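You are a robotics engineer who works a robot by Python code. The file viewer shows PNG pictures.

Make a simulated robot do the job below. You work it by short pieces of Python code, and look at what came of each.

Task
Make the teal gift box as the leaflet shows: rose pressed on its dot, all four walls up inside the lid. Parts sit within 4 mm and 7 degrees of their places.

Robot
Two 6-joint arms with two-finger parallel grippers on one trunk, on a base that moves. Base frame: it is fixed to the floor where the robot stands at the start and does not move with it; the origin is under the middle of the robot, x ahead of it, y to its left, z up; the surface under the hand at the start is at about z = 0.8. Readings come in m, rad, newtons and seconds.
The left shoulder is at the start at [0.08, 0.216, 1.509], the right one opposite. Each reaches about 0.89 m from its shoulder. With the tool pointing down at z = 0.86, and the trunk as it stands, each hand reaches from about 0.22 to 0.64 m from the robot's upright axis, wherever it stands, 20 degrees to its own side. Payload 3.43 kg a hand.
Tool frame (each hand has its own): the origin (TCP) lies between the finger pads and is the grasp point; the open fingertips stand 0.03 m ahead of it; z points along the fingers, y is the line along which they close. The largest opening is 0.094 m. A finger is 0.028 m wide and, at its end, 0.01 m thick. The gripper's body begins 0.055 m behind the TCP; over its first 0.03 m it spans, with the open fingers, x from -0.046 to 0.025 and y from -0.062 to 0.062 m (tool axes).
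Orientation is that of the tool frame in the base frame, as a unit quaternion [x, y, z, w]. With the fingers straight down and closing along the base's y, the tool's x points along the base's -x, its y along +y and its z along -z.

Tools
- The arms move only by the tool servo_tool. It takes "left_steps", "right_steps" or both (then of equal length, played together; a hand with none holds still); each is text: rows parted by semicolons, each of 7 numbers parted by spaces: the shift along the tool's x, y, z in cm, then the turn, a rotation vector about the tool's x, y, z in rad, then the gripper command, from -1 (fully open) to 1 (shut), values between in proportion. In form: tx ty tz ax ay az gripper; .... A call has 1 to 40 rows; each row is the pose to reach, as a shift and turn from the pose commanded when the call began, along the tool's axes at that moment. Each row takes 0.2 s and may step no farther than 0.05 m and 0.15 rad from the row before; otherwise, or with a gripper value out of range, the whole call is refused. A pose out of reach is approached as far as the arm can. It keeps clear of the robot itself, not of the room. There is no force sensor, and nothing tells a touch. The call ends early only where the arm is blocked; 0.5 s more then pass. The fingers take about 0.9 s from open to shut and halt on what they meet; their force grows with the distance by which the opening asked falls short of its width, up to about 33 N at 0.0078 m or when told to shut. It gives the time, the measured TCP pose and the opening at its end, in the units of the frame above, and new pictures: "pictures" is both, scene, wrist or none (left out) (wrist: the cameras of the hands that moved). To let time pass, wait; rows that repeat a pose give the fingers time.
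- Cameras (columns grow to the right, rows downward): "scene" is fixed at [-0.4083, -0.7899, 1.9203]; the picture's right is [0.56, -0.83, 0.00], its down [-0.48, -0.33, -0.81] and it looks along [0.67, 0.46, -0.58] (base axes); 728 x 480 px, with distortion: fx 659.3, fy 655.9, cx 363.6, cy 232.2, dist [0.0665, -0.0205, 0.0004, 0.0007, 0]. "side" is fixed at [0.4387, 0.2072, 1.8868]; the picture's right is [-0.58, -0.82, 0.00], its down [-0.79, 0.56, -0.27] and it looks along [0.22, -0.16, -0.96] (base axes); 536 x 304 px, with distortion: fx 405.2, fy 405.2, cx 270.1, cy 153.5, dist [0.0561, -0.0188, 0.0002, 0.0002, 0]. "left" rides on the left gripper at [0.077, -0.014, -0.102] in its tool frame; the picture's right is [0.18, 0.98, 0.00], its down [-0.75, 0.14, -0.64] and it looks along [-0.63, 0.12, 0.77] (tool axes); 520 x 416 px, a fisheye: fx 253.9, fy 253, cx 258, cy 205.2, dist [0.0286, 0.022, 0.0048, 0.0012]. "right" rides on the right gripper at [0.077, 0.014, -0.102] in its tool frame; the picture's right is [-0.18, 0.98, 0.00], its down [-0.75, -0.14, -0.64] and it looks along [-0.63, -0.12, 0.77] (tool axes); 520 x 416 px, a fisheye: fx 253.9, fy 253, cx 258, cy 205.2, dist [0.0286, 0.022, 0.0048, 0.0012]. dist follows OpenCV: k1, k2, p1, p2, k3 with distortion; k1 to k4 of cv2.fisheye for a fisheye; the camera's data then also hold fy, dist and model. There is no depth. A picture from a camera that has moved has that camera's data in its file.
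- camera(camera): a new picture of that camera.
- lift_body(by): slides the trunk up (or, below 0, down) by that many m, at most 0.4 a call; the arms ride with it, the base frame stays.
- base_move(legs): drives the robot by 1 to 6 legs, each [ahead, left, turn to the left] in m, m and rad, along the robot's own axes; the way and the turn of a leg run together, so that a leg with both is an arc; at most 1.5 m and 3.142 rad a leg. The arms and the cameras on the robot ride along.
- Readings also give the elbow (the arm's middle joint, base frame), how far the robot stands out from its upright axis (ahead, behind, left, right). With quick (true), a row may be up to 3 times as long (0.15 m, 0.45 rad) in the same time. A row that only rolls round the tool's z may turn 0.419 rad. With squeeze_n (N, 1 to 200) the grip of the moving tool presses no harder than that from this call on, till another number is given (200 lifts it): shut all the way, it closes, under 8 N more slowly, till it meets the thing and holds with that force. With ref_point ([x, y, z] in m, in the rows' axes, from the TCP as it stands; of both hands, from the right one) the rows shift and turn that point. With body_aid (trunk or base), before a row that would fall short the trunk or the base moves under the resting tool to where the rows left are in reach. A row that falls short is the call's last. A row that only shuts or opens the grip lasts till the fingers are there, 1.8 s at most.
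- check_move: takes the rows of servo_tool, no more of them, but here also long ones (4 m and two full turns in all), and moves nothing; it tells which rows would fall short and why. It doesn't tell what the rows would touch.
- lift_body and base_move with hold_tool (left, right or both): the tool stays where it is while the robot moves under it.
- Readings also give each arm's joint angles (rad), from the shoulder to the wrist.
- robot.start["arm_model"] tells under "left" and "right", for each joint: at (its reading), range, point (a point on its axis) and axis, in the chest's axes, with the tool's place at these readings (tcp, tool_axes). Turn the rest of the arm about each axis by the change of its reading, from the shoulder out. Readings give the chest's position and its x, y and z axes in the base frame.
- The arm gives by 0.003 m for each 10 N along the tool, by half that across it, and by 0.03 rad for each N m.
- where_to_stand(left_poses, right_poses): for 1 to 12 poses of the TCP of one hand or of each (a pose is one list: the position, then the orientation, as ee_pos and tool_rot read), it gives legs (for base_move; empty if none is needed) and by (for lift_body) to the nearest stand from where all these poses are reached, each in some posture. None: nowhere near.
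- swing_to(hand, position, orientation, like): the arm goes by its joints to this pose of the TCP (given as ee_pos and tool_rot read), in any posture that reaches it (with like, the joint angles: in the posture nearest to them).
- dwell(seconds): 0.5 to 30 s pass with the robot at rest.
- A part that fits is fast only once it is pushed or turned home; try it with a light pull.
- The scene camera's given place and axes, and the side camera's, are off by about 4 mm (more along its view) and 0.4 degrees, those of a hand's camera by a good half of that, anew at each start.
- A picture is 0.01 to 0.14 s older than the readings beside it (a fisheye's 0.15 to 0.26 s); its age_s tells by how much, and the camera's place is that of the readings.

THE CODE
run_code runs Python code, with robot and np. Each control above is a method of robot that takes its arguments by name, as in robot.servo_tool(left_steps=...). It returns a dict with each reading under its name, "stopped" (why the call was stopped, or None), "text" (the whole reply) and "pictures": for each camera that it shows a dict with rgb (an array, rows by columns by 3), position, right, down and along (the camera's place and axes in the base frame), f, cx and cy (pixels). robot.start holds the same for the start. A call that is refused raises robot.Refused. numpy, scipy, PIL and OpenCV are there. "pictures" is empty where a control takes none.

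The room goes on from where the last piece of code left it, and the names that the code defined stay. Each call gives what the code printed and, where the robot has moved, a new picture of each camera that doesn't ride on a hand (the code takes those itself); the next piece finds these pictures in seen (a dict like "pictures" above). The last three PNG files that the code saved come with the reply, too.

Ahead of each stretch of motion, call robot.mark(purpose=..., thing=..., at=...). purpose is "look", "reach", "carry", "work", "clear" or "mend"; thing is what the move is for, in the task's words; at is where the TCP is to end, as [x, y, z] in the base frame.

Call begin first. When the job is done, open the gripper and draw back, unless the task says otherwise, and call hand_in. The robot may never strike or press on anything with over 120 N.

Request:
begin()

```text
The code runs in /workdir/runs/start0.
time: 0.0
left_ee_pos: [0.4374, 0.5873, 1.0807]
left_tool_rot: [0.001, 1.0, 0.0, 0.0]
left_grip_width: 0.0937
left_joint angles: [0.805, 0.492, 0.0, 1.443, 0.0, -1.937, -0.805]
left_elbow: [0.2221, 0.3604, 1.2077]
right_ee_pos: [0.5508, -0.2311, 1.0732]
right_tool_rot: [0.0, 1.0, 0.0, -0.001]
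right_grip_width: 0.0941
right_joint angles: [0.033, 0.372, 0.0, 1.616, 0.0, -1.986, -0.033]
right_elbow: [0.2475, -0.219, 1.1843]
trunk travel left (down, up): [-0.84, 0.0]
robot x, y, heading: [-0.0005, 0.0009, 0.0]
stands out: [0.597, 0.332, 0.648, 0.304]
chest position: [0.0004, 0.0001, 1.5082]
chest axes: [[1.0, 0.0, -0.0002], [0.0, 1.0, -0.0001], [0.0002, 0.0001, 1.0]]
at 0 s; pictures: scene, side
```

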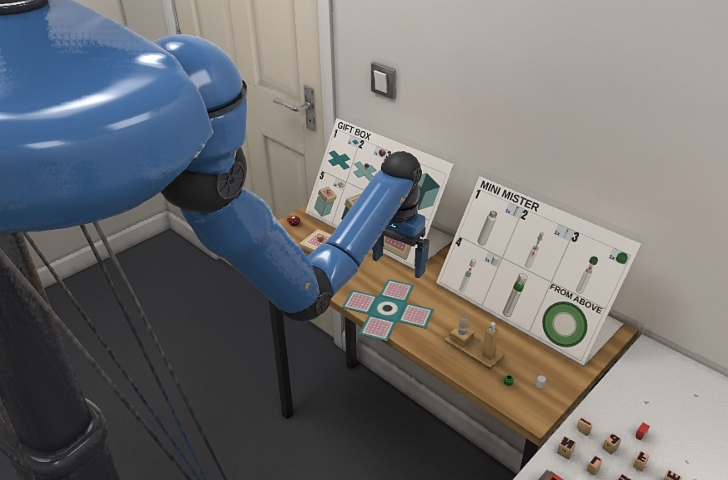

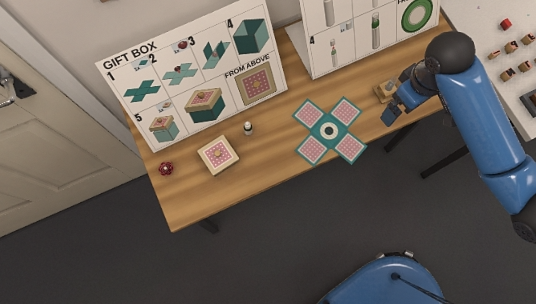

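```python
from PIL import Image
import cv2, os
print(robot.start.keys())
print(robot.start['arm_model'])
P=robot.start['pictures']
for k,v in P.items():
    print(k,{a:b for a,b in v.items() if a!='rgb'})
def save(img,name,crop=None,s=1):
    if crop is not None:
        x0,y0,x1,y1=crop; img=img[y0:y1,x0:x1]
    if s!=1: img=cv2.resize(img,None,fx=s,fy=s,interpolation=cv2.INTER_CUBIC)
    Image.fromarray(img).save(name)
save(P['side']['rgb'],'a.png',(80,0,380,200),5)
l=robot.camera(camera='left'); r=robot.camera(camera='right')
print(l['text'])
print({a:b for a,b in l['pictures']['left'].items() if a!='rgb'})
save(l['pictures']['left']['rgb'],'l.png',s=2)
save(r['pictures']['right']['rgb'],'r.png',s=2)
```

```text
dict_keys(['stopped', 'text', 'time', 'left_ee_pos', 'left_tool_rot', 'left_grip_width', 'left_joint angles', 'left_elbow', 'right_ee_pos', 'right_tool_rot', 'right_grip_width', 'right_joint angles', 'right_elbow', 'trunk travel left (down, up)', 'robot x, y, heading', 'stands out', 'chest position', 'chest axes', 'pictures', 'arm_model'])
{'left': {'at': [0.80407, 0.49288, 0.0, 1.44409, 0.0, -1.93697, -0.8039], 'range': [[-1.8675, 1.8675], [-1.15192, 2.16421], [0.0, 0.0], [0.03491, 2.56563], [-2.86234, 2.86234], [-2.00713, 2.00713], [-3.00197, 3.00197]], 'point': [[0.0796, 0.2155, 0.1021], [0.0796, 0.2155, 0.0002], [0.1154, 0.2526, -0.0955], [0.2213, 0.3625, -0.3015], [0.2964, 0.4404, -0.2996], [0.4362, 0.5856, -0.2223], [0.4363, 0.5856, -0.2923]], 'axis': [[-0.0002, -0.0001, 1.0], [0.7201, -0.6938, 0.0001], [0.0, 0.0, 0.0], [0.7201, -0.6938, 0.0001], [-0.6478, -0.6724, -0.3582], [0.7201, -0.6938, 0.0001], [-0.0002, -0.0001, 1.0]], 'slides': [False, False, False, False, False, False, False], 'tcp': [0.4363, 0.5856, -0.4273], 'tool_axes': [[-1.0, -0.0001, -0.0002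], [-0.0001, 1.0, 0.0001], [0.0002, 0.0001, -1.0]]}, 'right': {'at': [0.03246, 0.37141, 0.0, 1.61548, -0.00017, -1.98688, -0.03246], 'range': [[-1.8675, 1.8675], [-1.15192, 2.16421], [0.0, 0.0], [0.03491, 2.56563], [-2.86234, 2.86234], [-2.00713, 2.00713], [-3.00197, 3.00197]], 'point': [[0.0796, -0.2158, 0.1021], [0.0796, -0.2158, 0.0002], [0.1191, -0.217, -0.1011], [0.2457, -0.2211, -0.324], [0.3535, -0.2246, -0.3168], [0.5509, -0.2311, -0.2295], [0.5509, -0.2311, -0.2995]], 'axis': [[0.0002, 0.0001, -1.0], [-0.0325, -0.9995, -0.0001], [0.0, 0.0, 0.0], [-0.0325, -0.9995, -0.0001], [0.9141, -0.0298, 0.4044], [-0.0326, -0.9995, 0.0], [0.0002, 0.0, -1.0]], 'slides': [False, False, False, False, False, False, False], 'tcp': [0.5509, -0.2311, -0.4345], 'tool_axes': [[-1.0, 0.0001, -0.0002], [0.0001, 1.0, 0.0], [0.0002, 0.0, -1.0]]}}
scene {'position': array([-0.4083, -0.7899,  1.9203]), 'right': array([ 0.563 , -0.8264,  0.    ]), 'down': array([-0.4827, -0.3288, -0.8117]), 'along': array([ 0.6709,  0.457 , -0.584 ]), 'f': 659.3, 'cx': 363.6, 'cy': 232.2, 'fy': 655.9, 'dist': array([ 0.0665, -0.0205,  0.0004,  0.0007,  0.    ]), 'model': 'radial', 'age_s': 0.025}
right {'position': array([ 0.4759, -0.2159,  1.1759]), 'right': array([1.836e-01, 9.830e-01, 8.000e-04]), 'down': array([ 0.7541, -0.1413,  0.6413]), 'along': array([ 0.6306, -0.1172, -0.7673]), 'f': 253.9, 'cx': 258.0, 'cy': 205.2, 'fy': 253.0, 'dist': array([0.0286, 0.022 , 0.0048, 0.0012]), 'model': 'fisheye', 'age_s': 0.177}
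left {'position': array([0.361 , 0.571 , 1.1828]), 'right': array([-1.822e-01,  9.833e-01, -1.000e-04]), 'down': array([0.7536, 0.1397, 0.6423]), 'along': array([ 0.6316,  0.1169, -0.7665]), 'f': 253.9, 'cx': 258.0, 'cy': 205.2, 'fy': 253.0, 'dist': array([0.0286, 0.022 , 0.0048, 0.0012]), 'model': 'fisheye', 'age_s': 0.209}
side {'position': array([0.4387, 0.2072, 1.8868]), 'right': array([-0.5776, -0.8163,  0.    ]), 'down': array([-0.7858,  0.5561, -0.2706]), 'along': array([ 0.2209, -0.1563, -0.9627]), 'f': 405.2, 'cx': 270.1, 'cy': 153.5, 'fy': 405.2, 'dist': array([ 0.0561, -0.0188,  0.0002,  0.0002,  0.    ]), 'model': 'radial', 'age_s': 0.031}
taken
{'position': array([0.361 , 0.571 , 1.1828]), 'right': array([-1.822e-01,  9.833e-01, -1.000e-04]), 'down': array([0.7536, 0.1397, 0.6423]), 'along': array([ 0.6316,  0.1169, -0.7665]), 'f': 253.9, 'cx': 258.0, 'cy': 205.2, 'fy': 253.0, 'dist': array([0.0286, 0.022 , 0.0048, 0.0012]), 'model': 'fisheye', 'age_s': 0.209}
at 0 s; pictures: a.png, l.png, r.png
```

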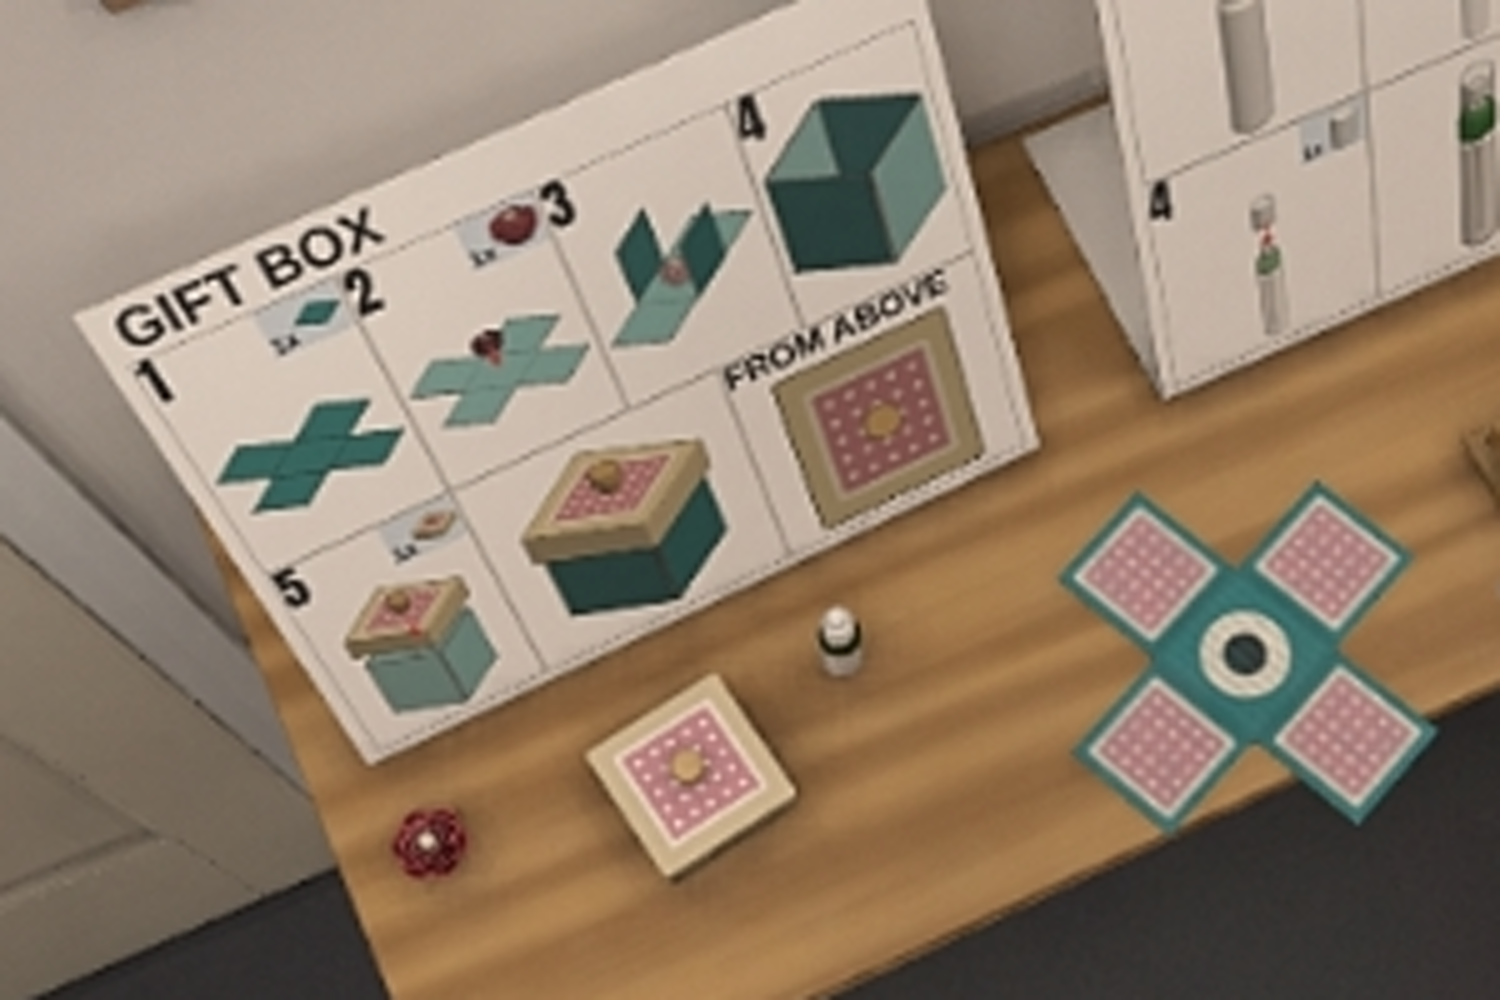

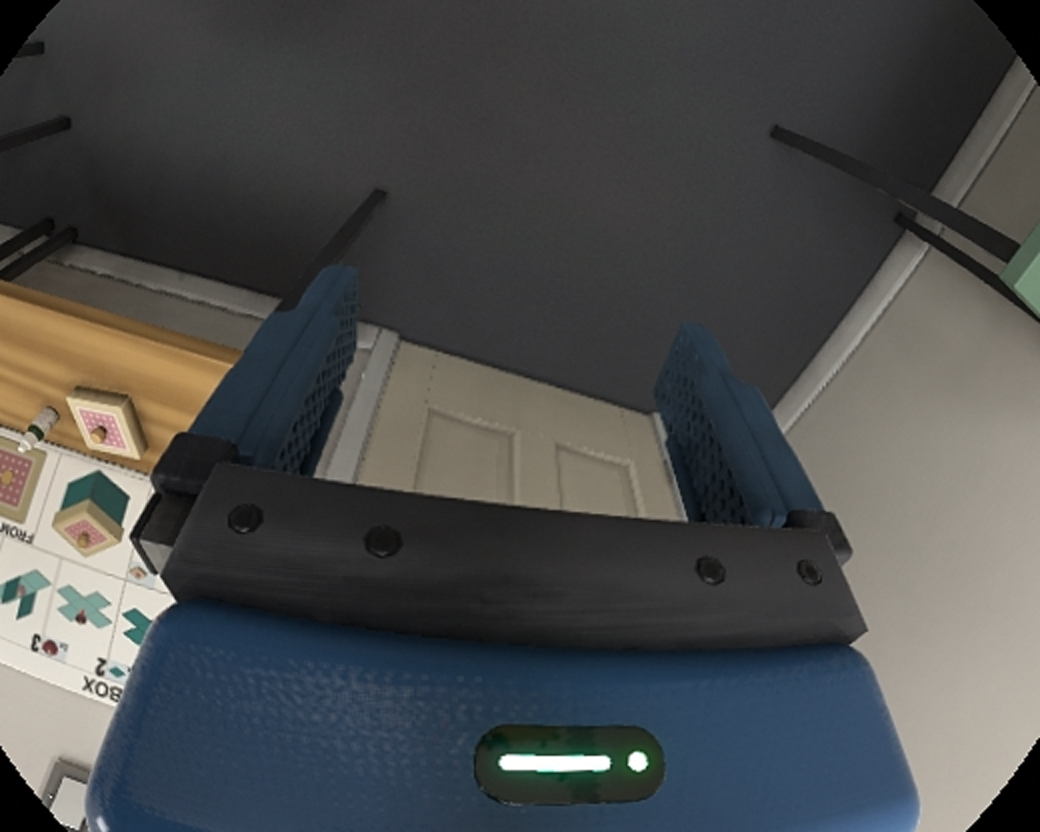

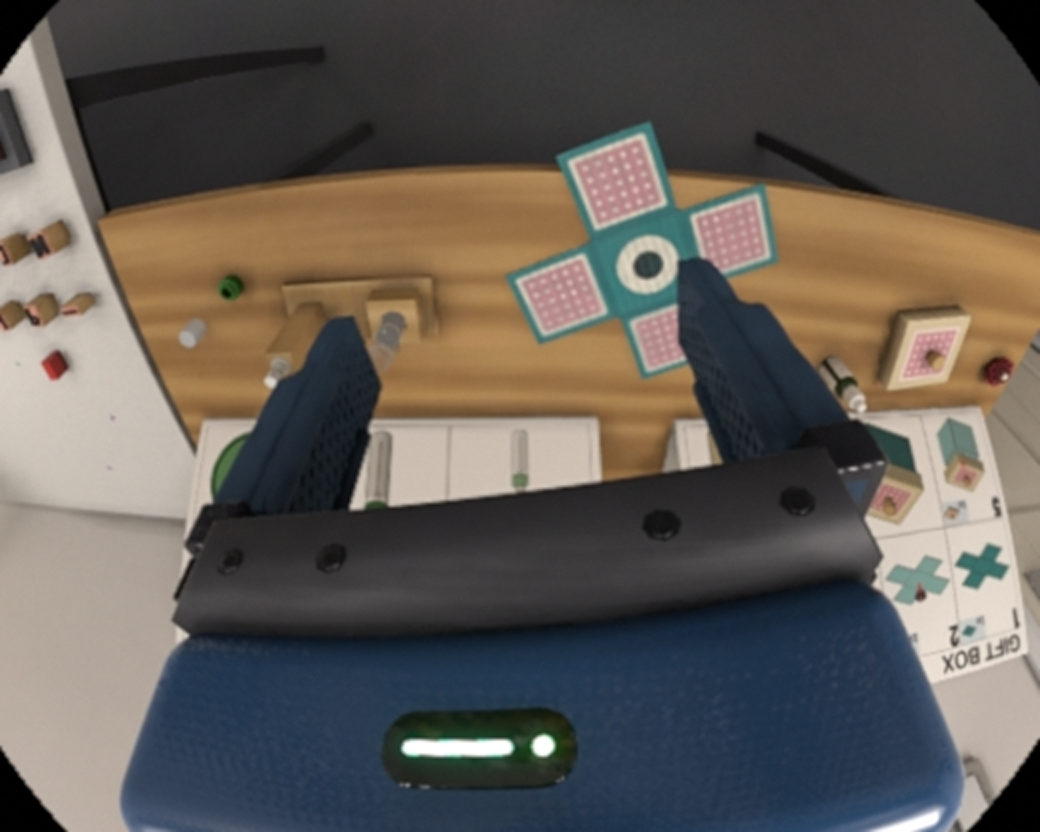

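```python
from scipy.spatial.transform import Rotation as Rot
def camR(c):
    R=np.stack([c['right'],c['down'],c['along']],1).astype(float)
    u,s,vt=np.linalg.svd(R); return u@vt
def Kof(c): return np.array([[c['f'],0,c['cx']],[0,c.get('fy',c['f']),c['cy']],[0,0,1.]])
def ray(c,uv):
    uv=np.array(uv,float).reshape(-1,1,2)
    if c['model']=='fisheye': n=cv2.fisheye.undistortPoints(uv,Kof(c),np.array(c['dist'],float))
    else: n=cv2.undistortPoints(uv,Kof(c),np.array(c['dist'],float))
    n=n.reshape(-1,2); d=np.c_[n,np.ones(len(n))]@camR(c).T
    return d/np.linalg.norm(d,axis=1,keepdims=True)
def onz(c,uv,z):
    d=ray(c,uv); p=np.array(c['position'],float)
    return p+d*((z-p[2])/d[:,2:3])
def proj(c,X):
    X=np.array(X,float).reshape(-1,3); Xc=(X-np.array(c['position']))@camR(c)
    if c['model']=='fisheye':
        r=np.hypot(Xc[:,0],Xc[:,1]); th=np.arctan2(r,Xc[:,2]); k=c['dist']
        td=th*(1+k[0]*th**2+k[1]*th**4+k[2]*th**6+k[3]*th**8)
        s=td/np.maximum(r,1e-9)
        return np.c_[c['f']*Xc[:,0]*s+c['cx'],c['fy']*Xc[:,1]*s+c['cy']]
    uv,_=cv2.projectPoints(Xc.reshape(-1,1,3),np.zeros(3),np.zeros(3),Kof(c),np.array(c['dist'],float))
    return uv.reshape(-1,2)
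def tri(obs):
    A=np.zeros((3,3));b=np.zeros(3)
    for c,uv in obs:
        d=ray(c,uv)[0]; M=np.eye(3)-np.outer(d,d); A+=M; b+=M@np.array(c['position'])
    X=np.linalg.solve(A,b)
    return X,[np.round(proj(c,X)[0]-np.array(uv),1) for c,uv in obs]
def zoom(c,name,crop,s=6,step=10,pts=None,ret=False):
    x0,y0,x1,y1=crop
    img=cv2.resize(c['rgb'][y0:y1,x0:x1],None,fx=s,fy=s,interpolation=cv2.INTER_CUBIC).copy()
    for x in range((x0//step+1)*step,x1,step):
        X=int((x-x0+.5)*s); cv2.line(img,(X,0),(X,8),(255,255,0),1); cv2.putText(img,str(x),(X-12,20),0,0.4,(255,255,0),1)
    for y in range((y0//step+1)*step,y1,step):
        Y=int((y-y0+.5)*s); cv2.line(img,(0,Y),(8,Y),(255,255,0),1); cv2.putText(img,str(y),(10,Y+4),0,0.4,(255,255,0),1)
    if pts is not None:
        for u,v in pts:
            cv2.drawMarker(img,(int((u-x0+.5)*s),int((v-y0+.5)*s)),(0,255,0),cv2.MARKER_CROSS,9,1)
    if ret: return img
    Image.fromarray(img).save(name)
S0=P['scene'];D0=P['side'];R0=r['pictures']['right'];L0=l['pictures']['left']
zoom(S0,'a.png',(280,110,460,350),5)
zoom(D0,'b.png',(150,105,270,185),10)
zoom(R0,'c.png',(240,50,400,200),7)
```

```text
at 0 s; pictures: a.png, b.png, c.png
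```

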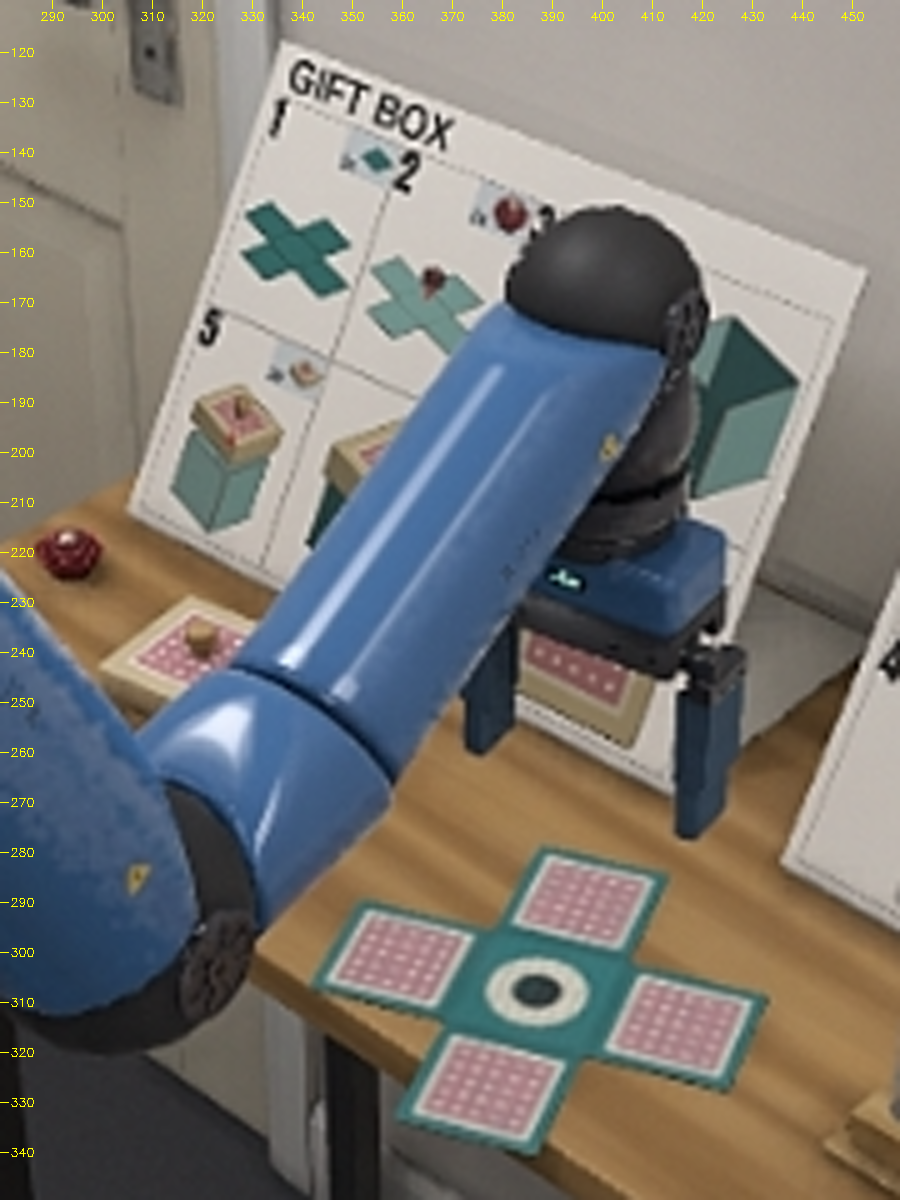

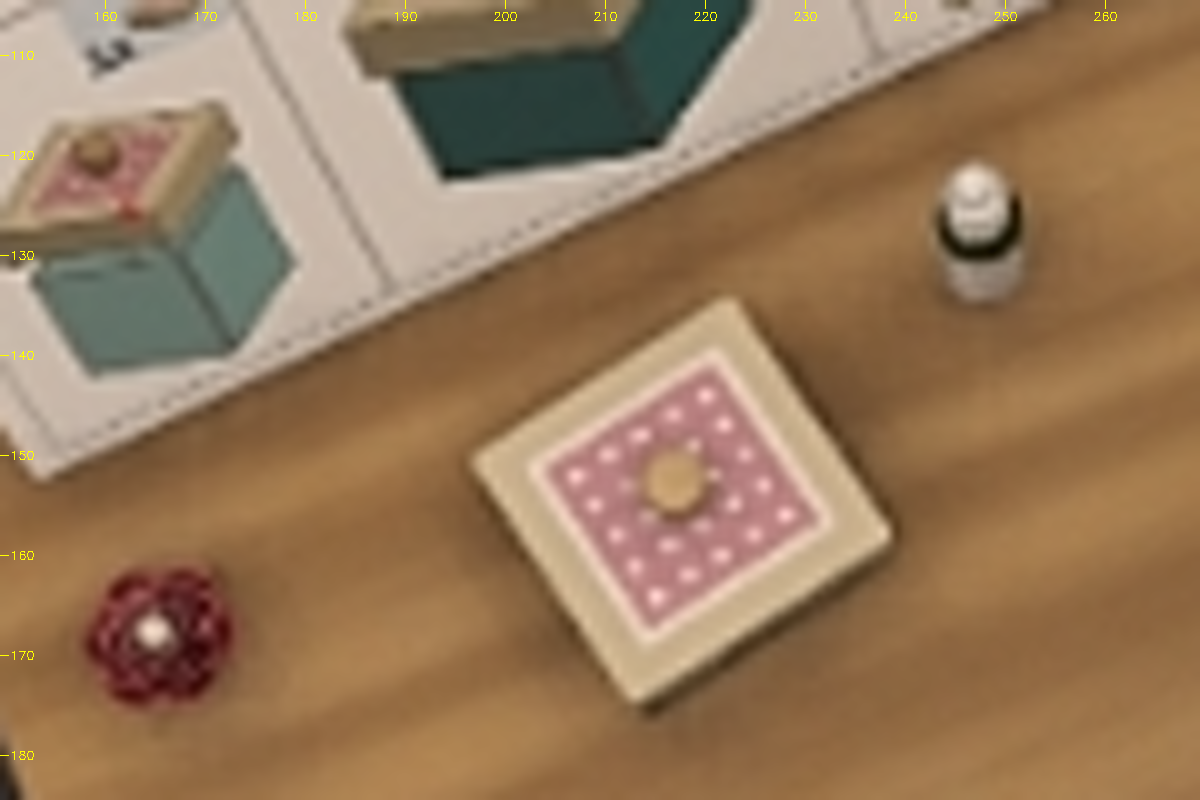

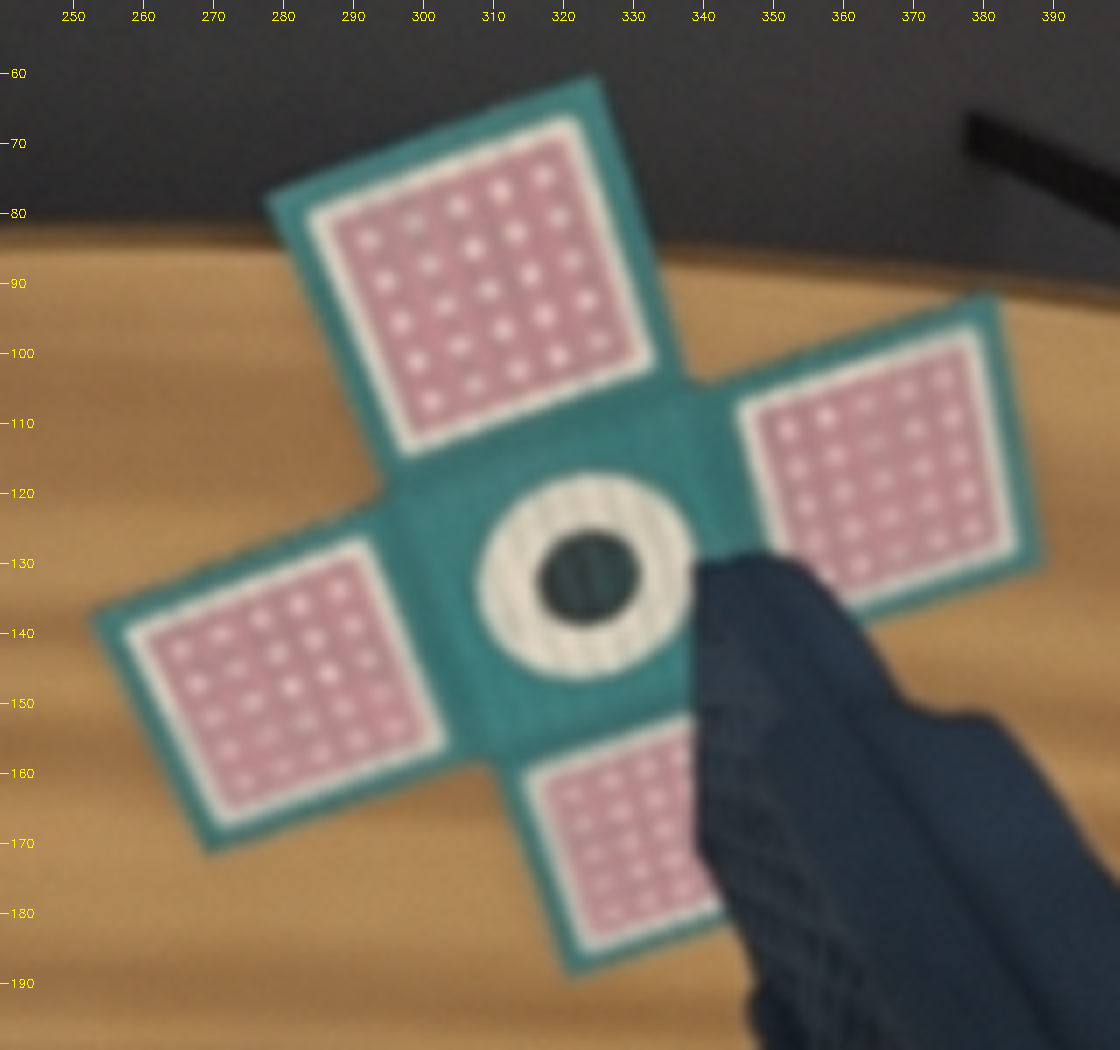

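```python
zoom(D0,'a.png',(285,88,375,172),12,step=5)
zoom(S0,'b.png',(335,270,440,348),11,step=5)
zoom(R0,'c.png',(400,140,520,220),10,step=5)
```

```text
at 0 s; pictures: a.png, b.png, c.png
```

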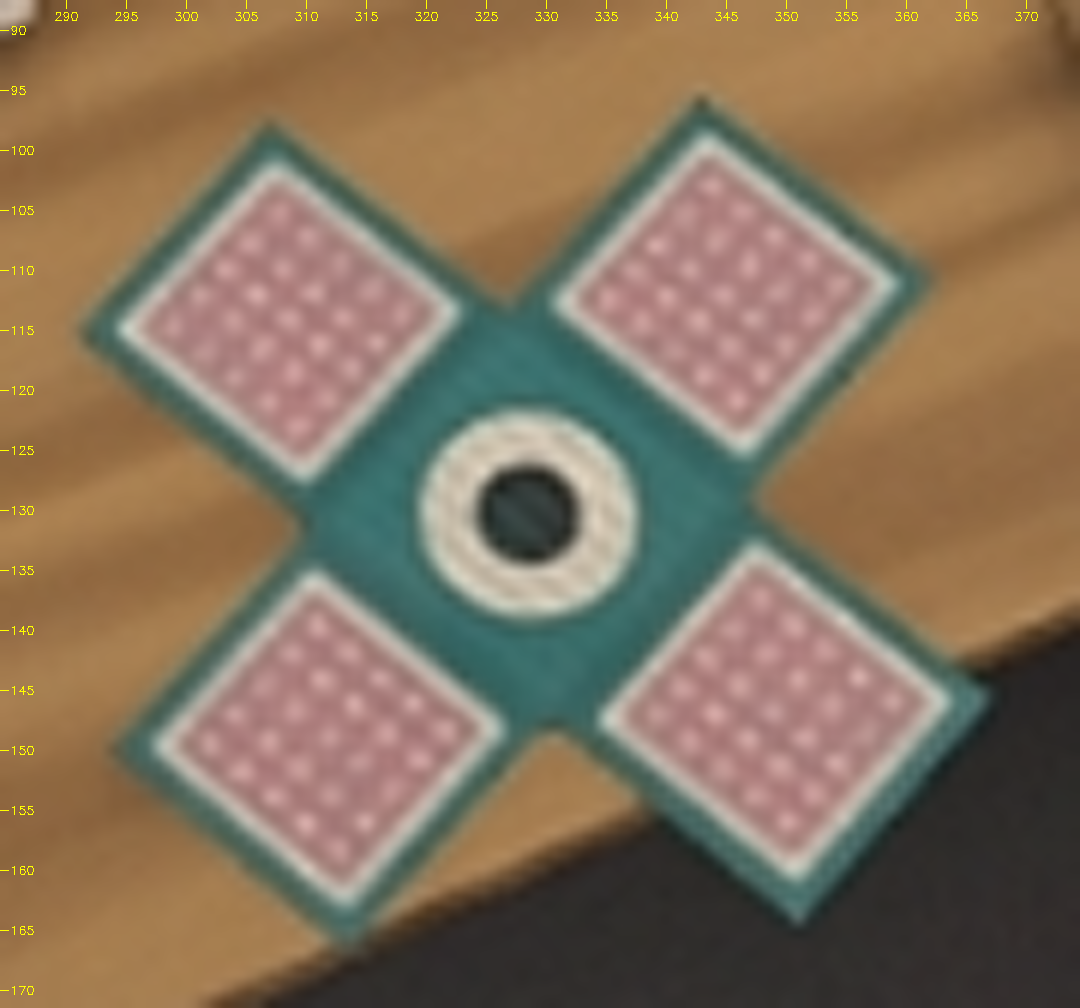

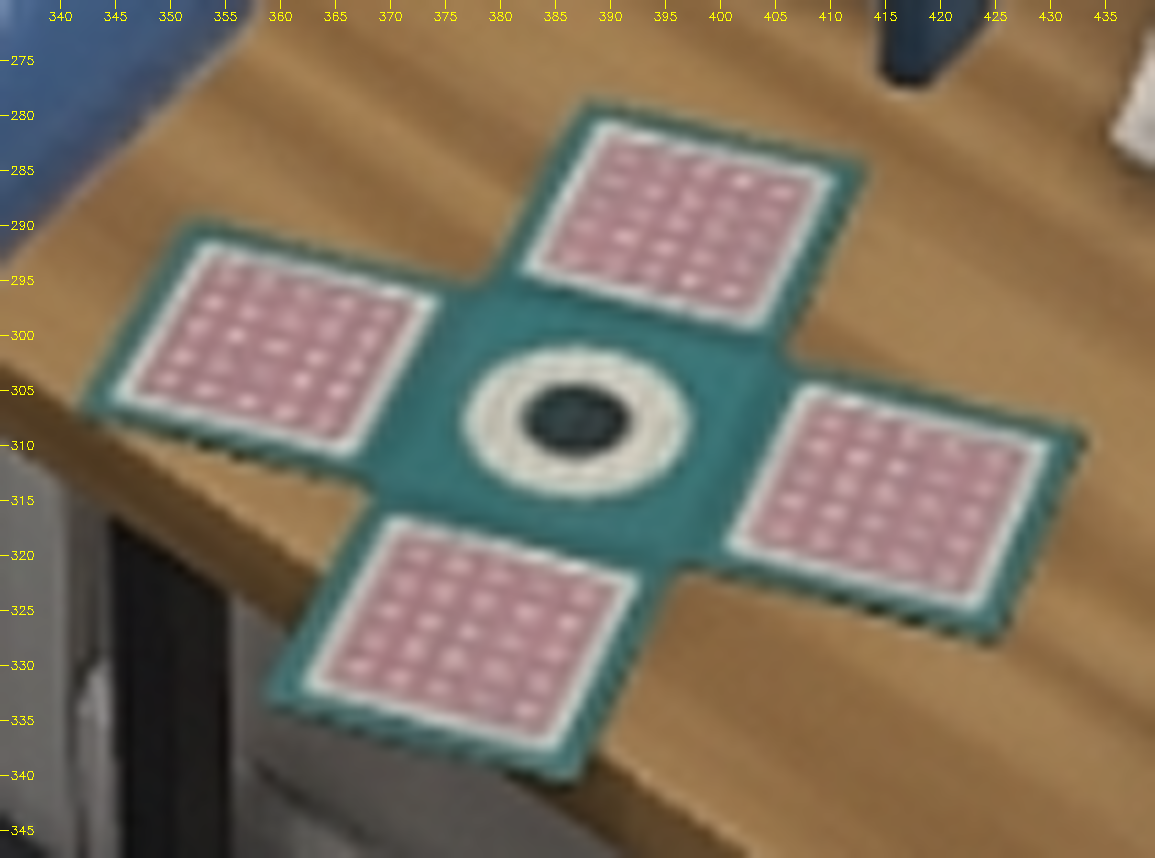

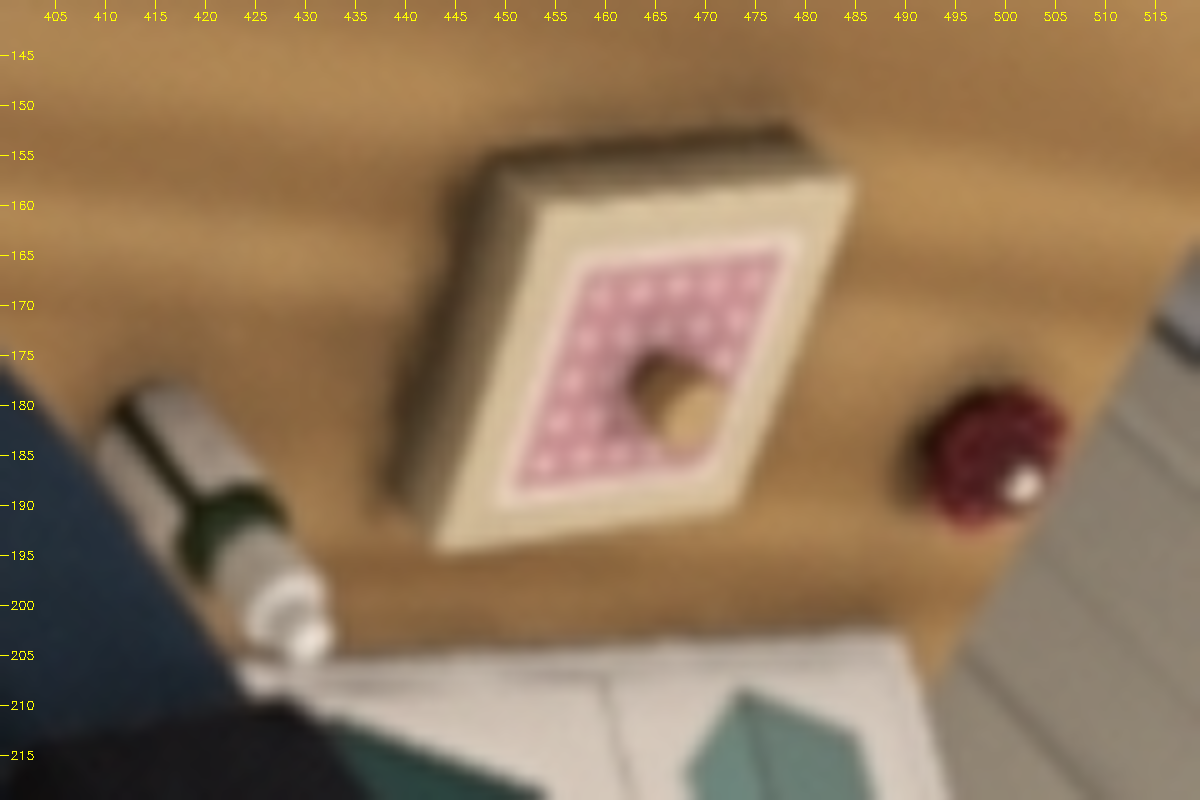

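```python
np.set_printoptions(precision=4,suppress=True,linewidth=150)
def Z(x0,y0,s): return lambda X,Y:(x0+X/s-.5,y0+Y/s-.5)
d=Z(285,88,12); s_=Z(335,270,11); r_=Z(240,50,7)
obs={'far_L':[(D0,d(78,335)),(S0,s_(588,100))],
'far_R':[(D0,d(268,120)),(S0,s_(868,160)),(R0,r_(570,978))],
'right_F':[(D0,d(702,95)),(S0,s_(1090,430)),(R0,r_(208,855))],
'right_N':[(D0,d(935,280)),(S0,s_(1000,645)),(R0,r_(88,615))],
'near_R':[(D0,d(993,697)),(S0,s_(573,783)),(R0,r_(265,198))],
'near_L':[(D0,d(798,925)),(S0,s_(265,703)),(R0,r_(597,73))],
'left_N':[(D0,d(345,948)),(S0,s_(75,410)),(R0,r_(995,290))],
'left_F':[(D0,d(108,750)),(S0,s_(190,218)),(R0,r_(1045,570))],
'centre':[(D0,d(528,513)),(S0,s_(576,420)),(R0,r_(588,577))]}
for k,o in obs.items():
    print(k,*tri(o))
d2=Z(150,105,10); r2=Z(400,140,10); s2=Z(280,110,5)
o2={'lid_FR':[(D0,d2(728,295)),(R0,r2(437,552))],'lid_NR':[(D0,d2(893,535)),(R0,r2(540,203))],'lid_NL':[(D0,d2(637,705)),(R0,r2(855,177)),(S0,s2(100,667))],'lid_FL':[(D0,d2(470,462)),(R0,r2(738,508)),(S0,s2(192,597))],
'knob':[(D0,d2(675,482)),(R0,r2(692,415)),(S0,s2(202,631))],'pearl':[(D0,d2(153,632)),(R0,r2(1023,485)),(S0,s2(68,540))],'mister':[(D0,d2(972,185)),(R0,r2(308,637))]}
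for k,o in o2.items(): print(k,*tri(o))
```

```text
far_L [ 0.7459 -0.0835  0.7959] [array([-0. ,  0.5]), array([ 0.5, -0.2])]
far_R [ 0.7637 -0.1518  0.8004] [array([-0.3,  0.3]), array([ 0.7, -1.2]), array([-0.7, -1.6])]
right_F [ 0.7098 -0.2414  0.7992] [array([-0.5,  0. ]), array([ 0.3, -1. ]), array([-1.1, -1.7])]
right_N [ 0.6411 -0.2582  0.7956] [array([-0.8,  0. ]), array([ 0.6, -1. ]), array([-1.2, -2. ])]
near_R [ 0.552  -0.2035  0.7951] [array([-1. ,  0.1]), array([ 0.6, -0.8]), array([-1.5, -2.1])]
near_L [ 0.5352 -0.1326  0.7941] [array([-1. ,  0.1]), array([ 0., -1.]), array([-2.4, -1.8])]
left_N [ 0.5899 -0.0436  0.7955] [array([-0.8,  0.4]), array([ 0.6, -1.4]), array([-1.8, -2.2])]
left_F [ 0.6598 -0.0272  0.797 ] [array([-0.7,  0.2]), array([ 0.7, -1.7]), array([-1.5, -2.8])]
centre [ 0.6494 -0.1424  0.7975] [array([-0.7,  0.2]), array([ 0.7, -1.2]), array([-1.2, -2.1])]
lid_FR [0.8046 0.1097 0.8261] [array([-0. , -0.4]), array([ 0.2, -0.4])]
lid_NR [0.7221 0.111  0.8242] [array([-0.1, -0.3]), array([ 0.2, -0.4])]
lid_NL [0.7227 0.1951 0.8185] [array([-0.3,  0.5]), array([-1.2, -2.7]), array([ 1., -2.])]
lid_FL [0.8057 0.1945 0.8193] [array([-0.1,  0.4]), array([-1.2, -2.6]), array([ 0.7, -2.2])]
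knob [0.7636 0.1532 0.8358] [array([-0.2,  0.4]), array([-0.8, -2.6]), array([ 1.1, -1.9])]
pearl [0.8137 0.2907 0.8186] [array([-0.1,  0.9]), array([-0.9, -2.7]), array([ 1.4, -2.4])]
mister [0.7774 0.0438 0.8713] [array([-0. , -0.4]), array([ 0.3, -0.6])]
at 0 s; pictures: none, as the robot has not moved
```

```python
def ortho(c,xr,yr,z,res=0.001,grid=0.05):
    xs=np.arange(xr[1],xr[0],-res); ys=np.arange(yr[1],yr[0],-res)
    XX,YY=np.meshgrid(xs,ys,indexing='ij')
    uv=proj(c,np.c_[XX.ravel(),YY.ravel(),np.full(XX.size,z)]).astype(np.float32).reshape(*XX.shape,2)
    img=cv2.remap(c['rgb'],uv[...,0],uv[...,1],cv2.INTER_CUBIC).copy()
    if grid:
        ov=img.copy()
        for x in np.arange(np.ceil(xr[0]/grid)*grid,xr[1],grid):
            Y=int(round((xr[1]-x)/res)); cv2.line(ov,(0,Y),(img.shape[1],Y),(255,255,0),1); cv2.putText(img,'%.3f'%x,(2,Y-2),0,0.4,(255,255,0),1)
        for y in np.arange(np.ceil(yr[0]/grid)*grid,yr[1],grid):
            X=int(round((yr[1]-y)/res)); cv2.line(ov,(X,0),(X,img.shape[0]),(255,255,0),1); cv2.putText(img,'%.3f'%y,(X+2,12),0,0.4,(255,255,0),1)
        img=cv2.addWeighted(img,0.75,ov,0.25,0)
    return img
save(ortho(D0,(0.35,1.05),(-0.75,0.45),0.797),'a.png')
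save(ortho(S0,(0.35,1.05),(-0.75,0.45),0.797),'b.png')
save(S0['rgb'],'c.png',s=2)
```

```text
at 0 s; pictures: a.png, b.png, c.png
```

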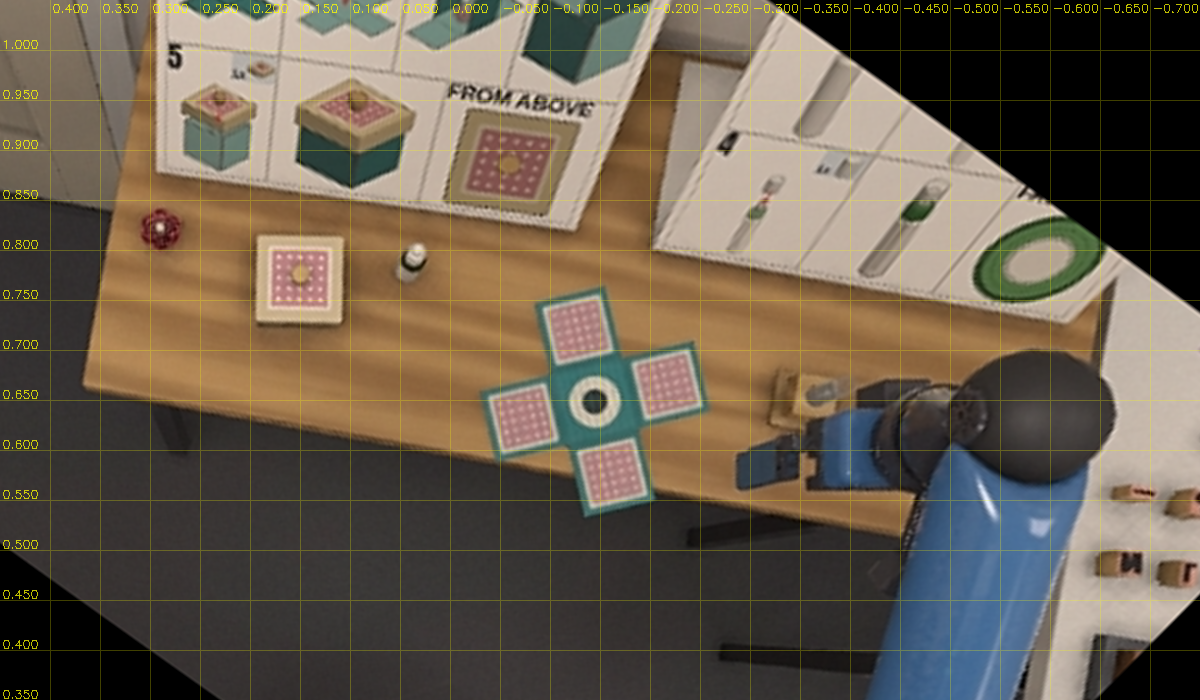

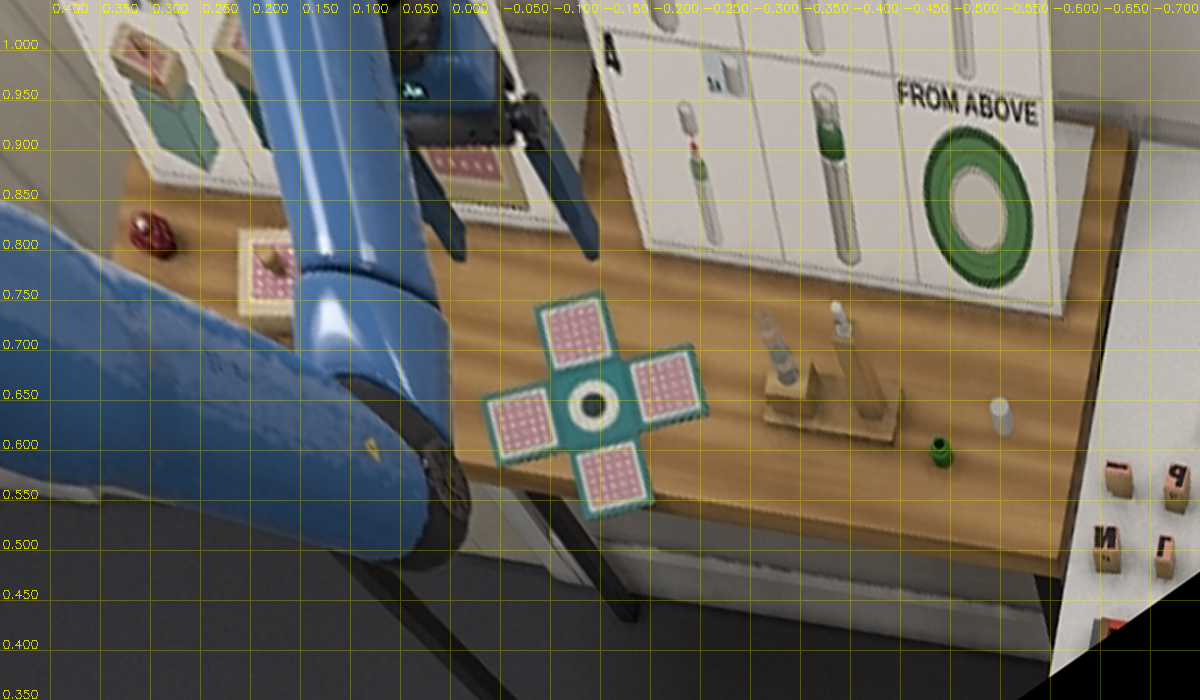

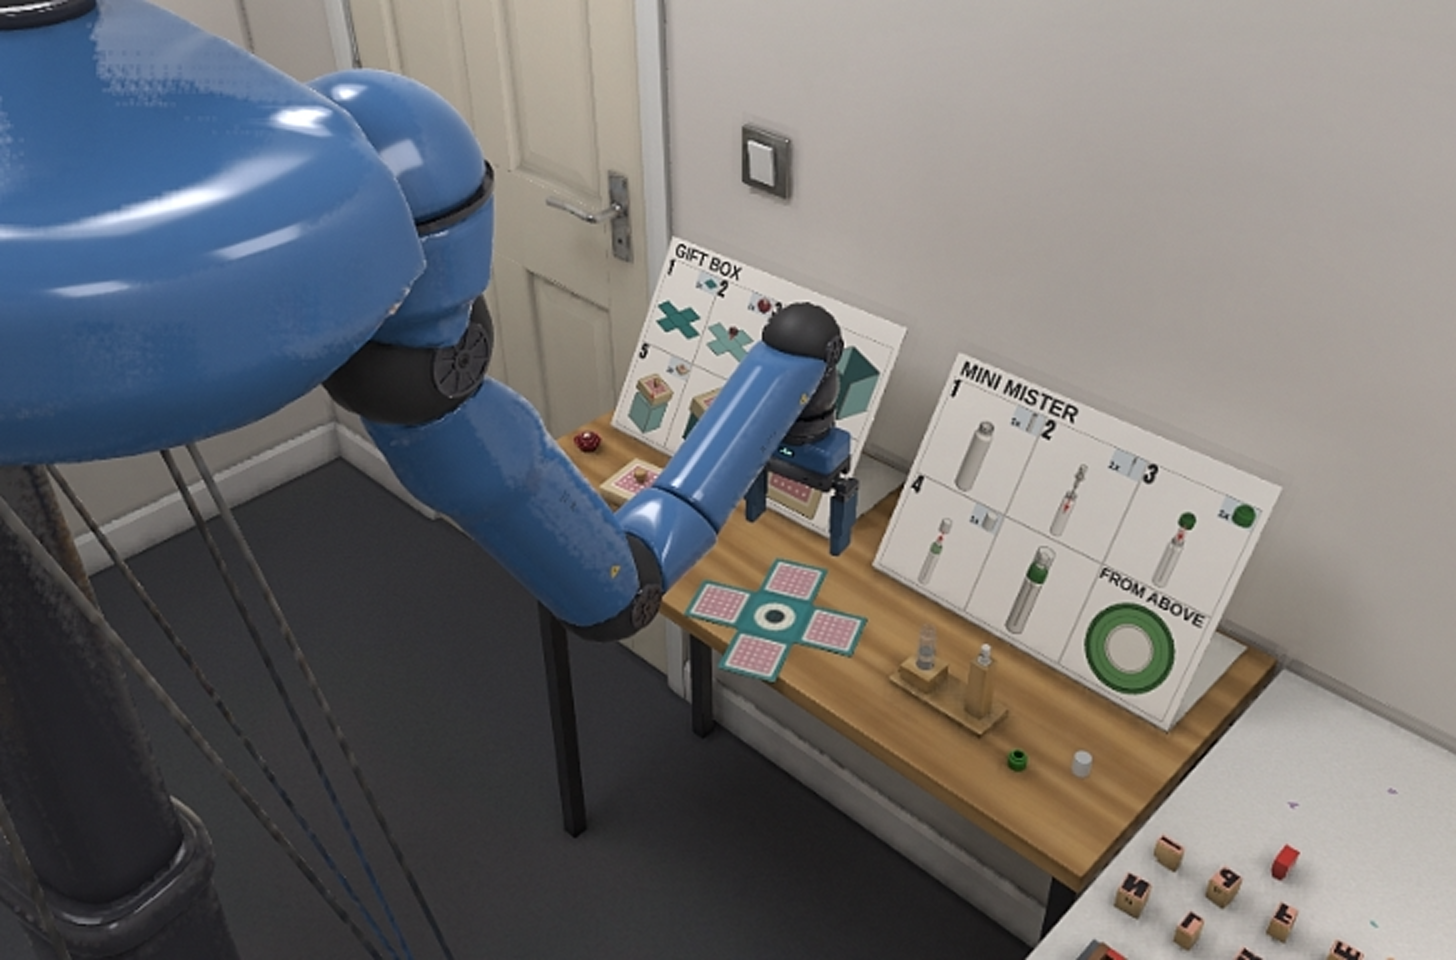

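```python
from scipy.optimize import least_squares
AM=robot.start['arm_model']
def fk(hand,q,full=False):
    m=AM[hand]; R=np.eye(3); t=np.zeros(3); pts=[]
    for i in range(7):
        a=np.array(m['axis'][i]); p=np.array(m['point'][i]); pts.append(R@p+t)
        if np.linalg.norm(a)<.5: continue
        Ri=Rot.from_rotvec(a/np.linalg.norm(a)*(q[i]-m['at'][i])).as_matrix()
        t=R@(p-Ri@p)+t; R=R@Ri
    T=np.array(m['tool_axes']).T
    out=(R@np.array(m['tcp'])+t,R@T)
    return out+(pts,) if full else out
def ik(hand,p,R,chest,q0=None):
    cp,cR=chest; pl=cR.T@(np.array(p)-cp); Rl=cR.T@R
    m=AM[hand]; idx=[0,1,3,4,5,6]; rg=np.array(m['range'])[idx]
    q0=np.array(m['at'] if q0 is None else q0,float)
    def f(x):
        q=np.zeros(7); q[idx]=x; a,b=fk(hand,q)
        return np.r_[a-pl,0.2*Rot.from_matrix(b.T@Rl).as_rotvec()]
    s=least_squares(f,np.clip(q0[idx],rg[:,0]+1e-3,rg[:,1]-1e-3),bounds=(rg[:,0],rg[:,1]))
    q=np.zeros(7); q[idx]=s.x
    return q,np.linalg.norm(s.fun),cR@fk(hand,q,True)[2][3]+cp
def Rz(a): return Rot.from_euler('z',a,degrees=True).as_matrix()
def Ry(a): return Rot.from_euler('y',a,degrees=True).as_matrix()
def Rx(a): return Rot.from_euler('x',a,degrees=True).as_matrix()
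RD=np.diag([-1.,1,-1])
def down(yaw): return Rz(yaw)@RD
ch=(np.array([0.2,-0.017,1.408]),Rz(-10))
for nm,h,p,R in [('rose','left',(0.814,0.291,0.832),down(-60)),('rose hi','left',(0.814,0.291,0.95),down(-60)),('dot','left',(0.649,-0.142,0.832),down(-76.6)),('dot hi','left',(0.649,-0.142,0.95),down(-76.6)),('lid','left',(0.764,0.153,0.85),down(0)),
   ('die camera-down','right',(0.60,-0.155,0.83),Rz(13.4)@Ry(-90)@RD),('die camera-up','right',(0.60,-0.155,0.83),Rz(13.4)@Ry(-90)@down(180)),('ready camera-up','right',(0.50,-0.2,0.9),Rz(13.4)@Ry(-70)@down(180))]:
    q0=None
    if 'camera-up' in nm: q0=[0,0,0,1,0,0.5,2.9]
    print(nm,*ik(h,p,R,ch,q0),R[:,0],R[:,2])
zoom(S0,'a.png',(435,300,560,395),9,step=5)
zoom(R0,'b.png',(80,120,240,210),7,step=5)
zoom(S0,'c.png',(275,200,345,260),14,step=5)
```

```text
rose [ 0.3912  0.4691  0.      1.0136  0.     -1.483  -1.2638] 2.3191046337356822e-14 [0.5082 0.2237 1.1017] [-0.5    0.866  0.   ] [ 0.  0. -1.]
rose hi [ 0.3912  0.4628  0.      1.3951  0.     -1.8582 -1.2638] 1.3743813421944265e-12 [0.5063 0.2233 1.1005] [-0.5    0.866  0.   ] [ 0.  0. -1.]
dot [-0.596   0.3129  0.      1.2554  0.0002 -1.5683 -0.5663] 1.421894338807916e-08 [0.4212 0.0792 1.0748] [-0.2317  0.9728  0.    ] [ 0.  0. -1.]
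dot hi [-0.5959  0.3344  0.      1.5954  0.0002 -1.9299 -0.5663] 4.99758694576099e-08 [0.4263 0.0742 1.078 ] [-0.2317  0.9728  0.    ] [ 0.  0. -1.]
lid [ 0.1114  0.2616  0.      1.3852  0.0001 -1.647   0.0632] 1.5351317390633144e-08 [0.4451 0.1732 1.0677] [-1.  0.  0.] [ 0.  0. -1.]
die camera-down [-0.425  -0.2874  0.      1.2147  0.0275  0.6434 -0.022 ] 4.9550554397231197e-11 [ 0.176  -0.2599  1.0501] [-0. -0. -1.] [ 0.9728  0.2317 -0.    ]
die camera-up [-0.4777 -0.289   0.      1.2205  0.1625  0.6417  3.002 ] 0.006641875841502762 [ 0.1764 -0.2635  1.0502] [ 0. -0.  1.] [ 0.9728  0.2317 -0.    ]
ready camera-up [-0.1546 -0.7303  0.      1.9523  1.525  -0.2384  1.5293] 3.195672143058261e-09 [ 0.0269 -0.239   1.1134] [0.3327 0.0793 0.9397] [ 0.9141  0.2178 -0.342 ]
at 0 s; pictures: a.png, b.png, c.png
```

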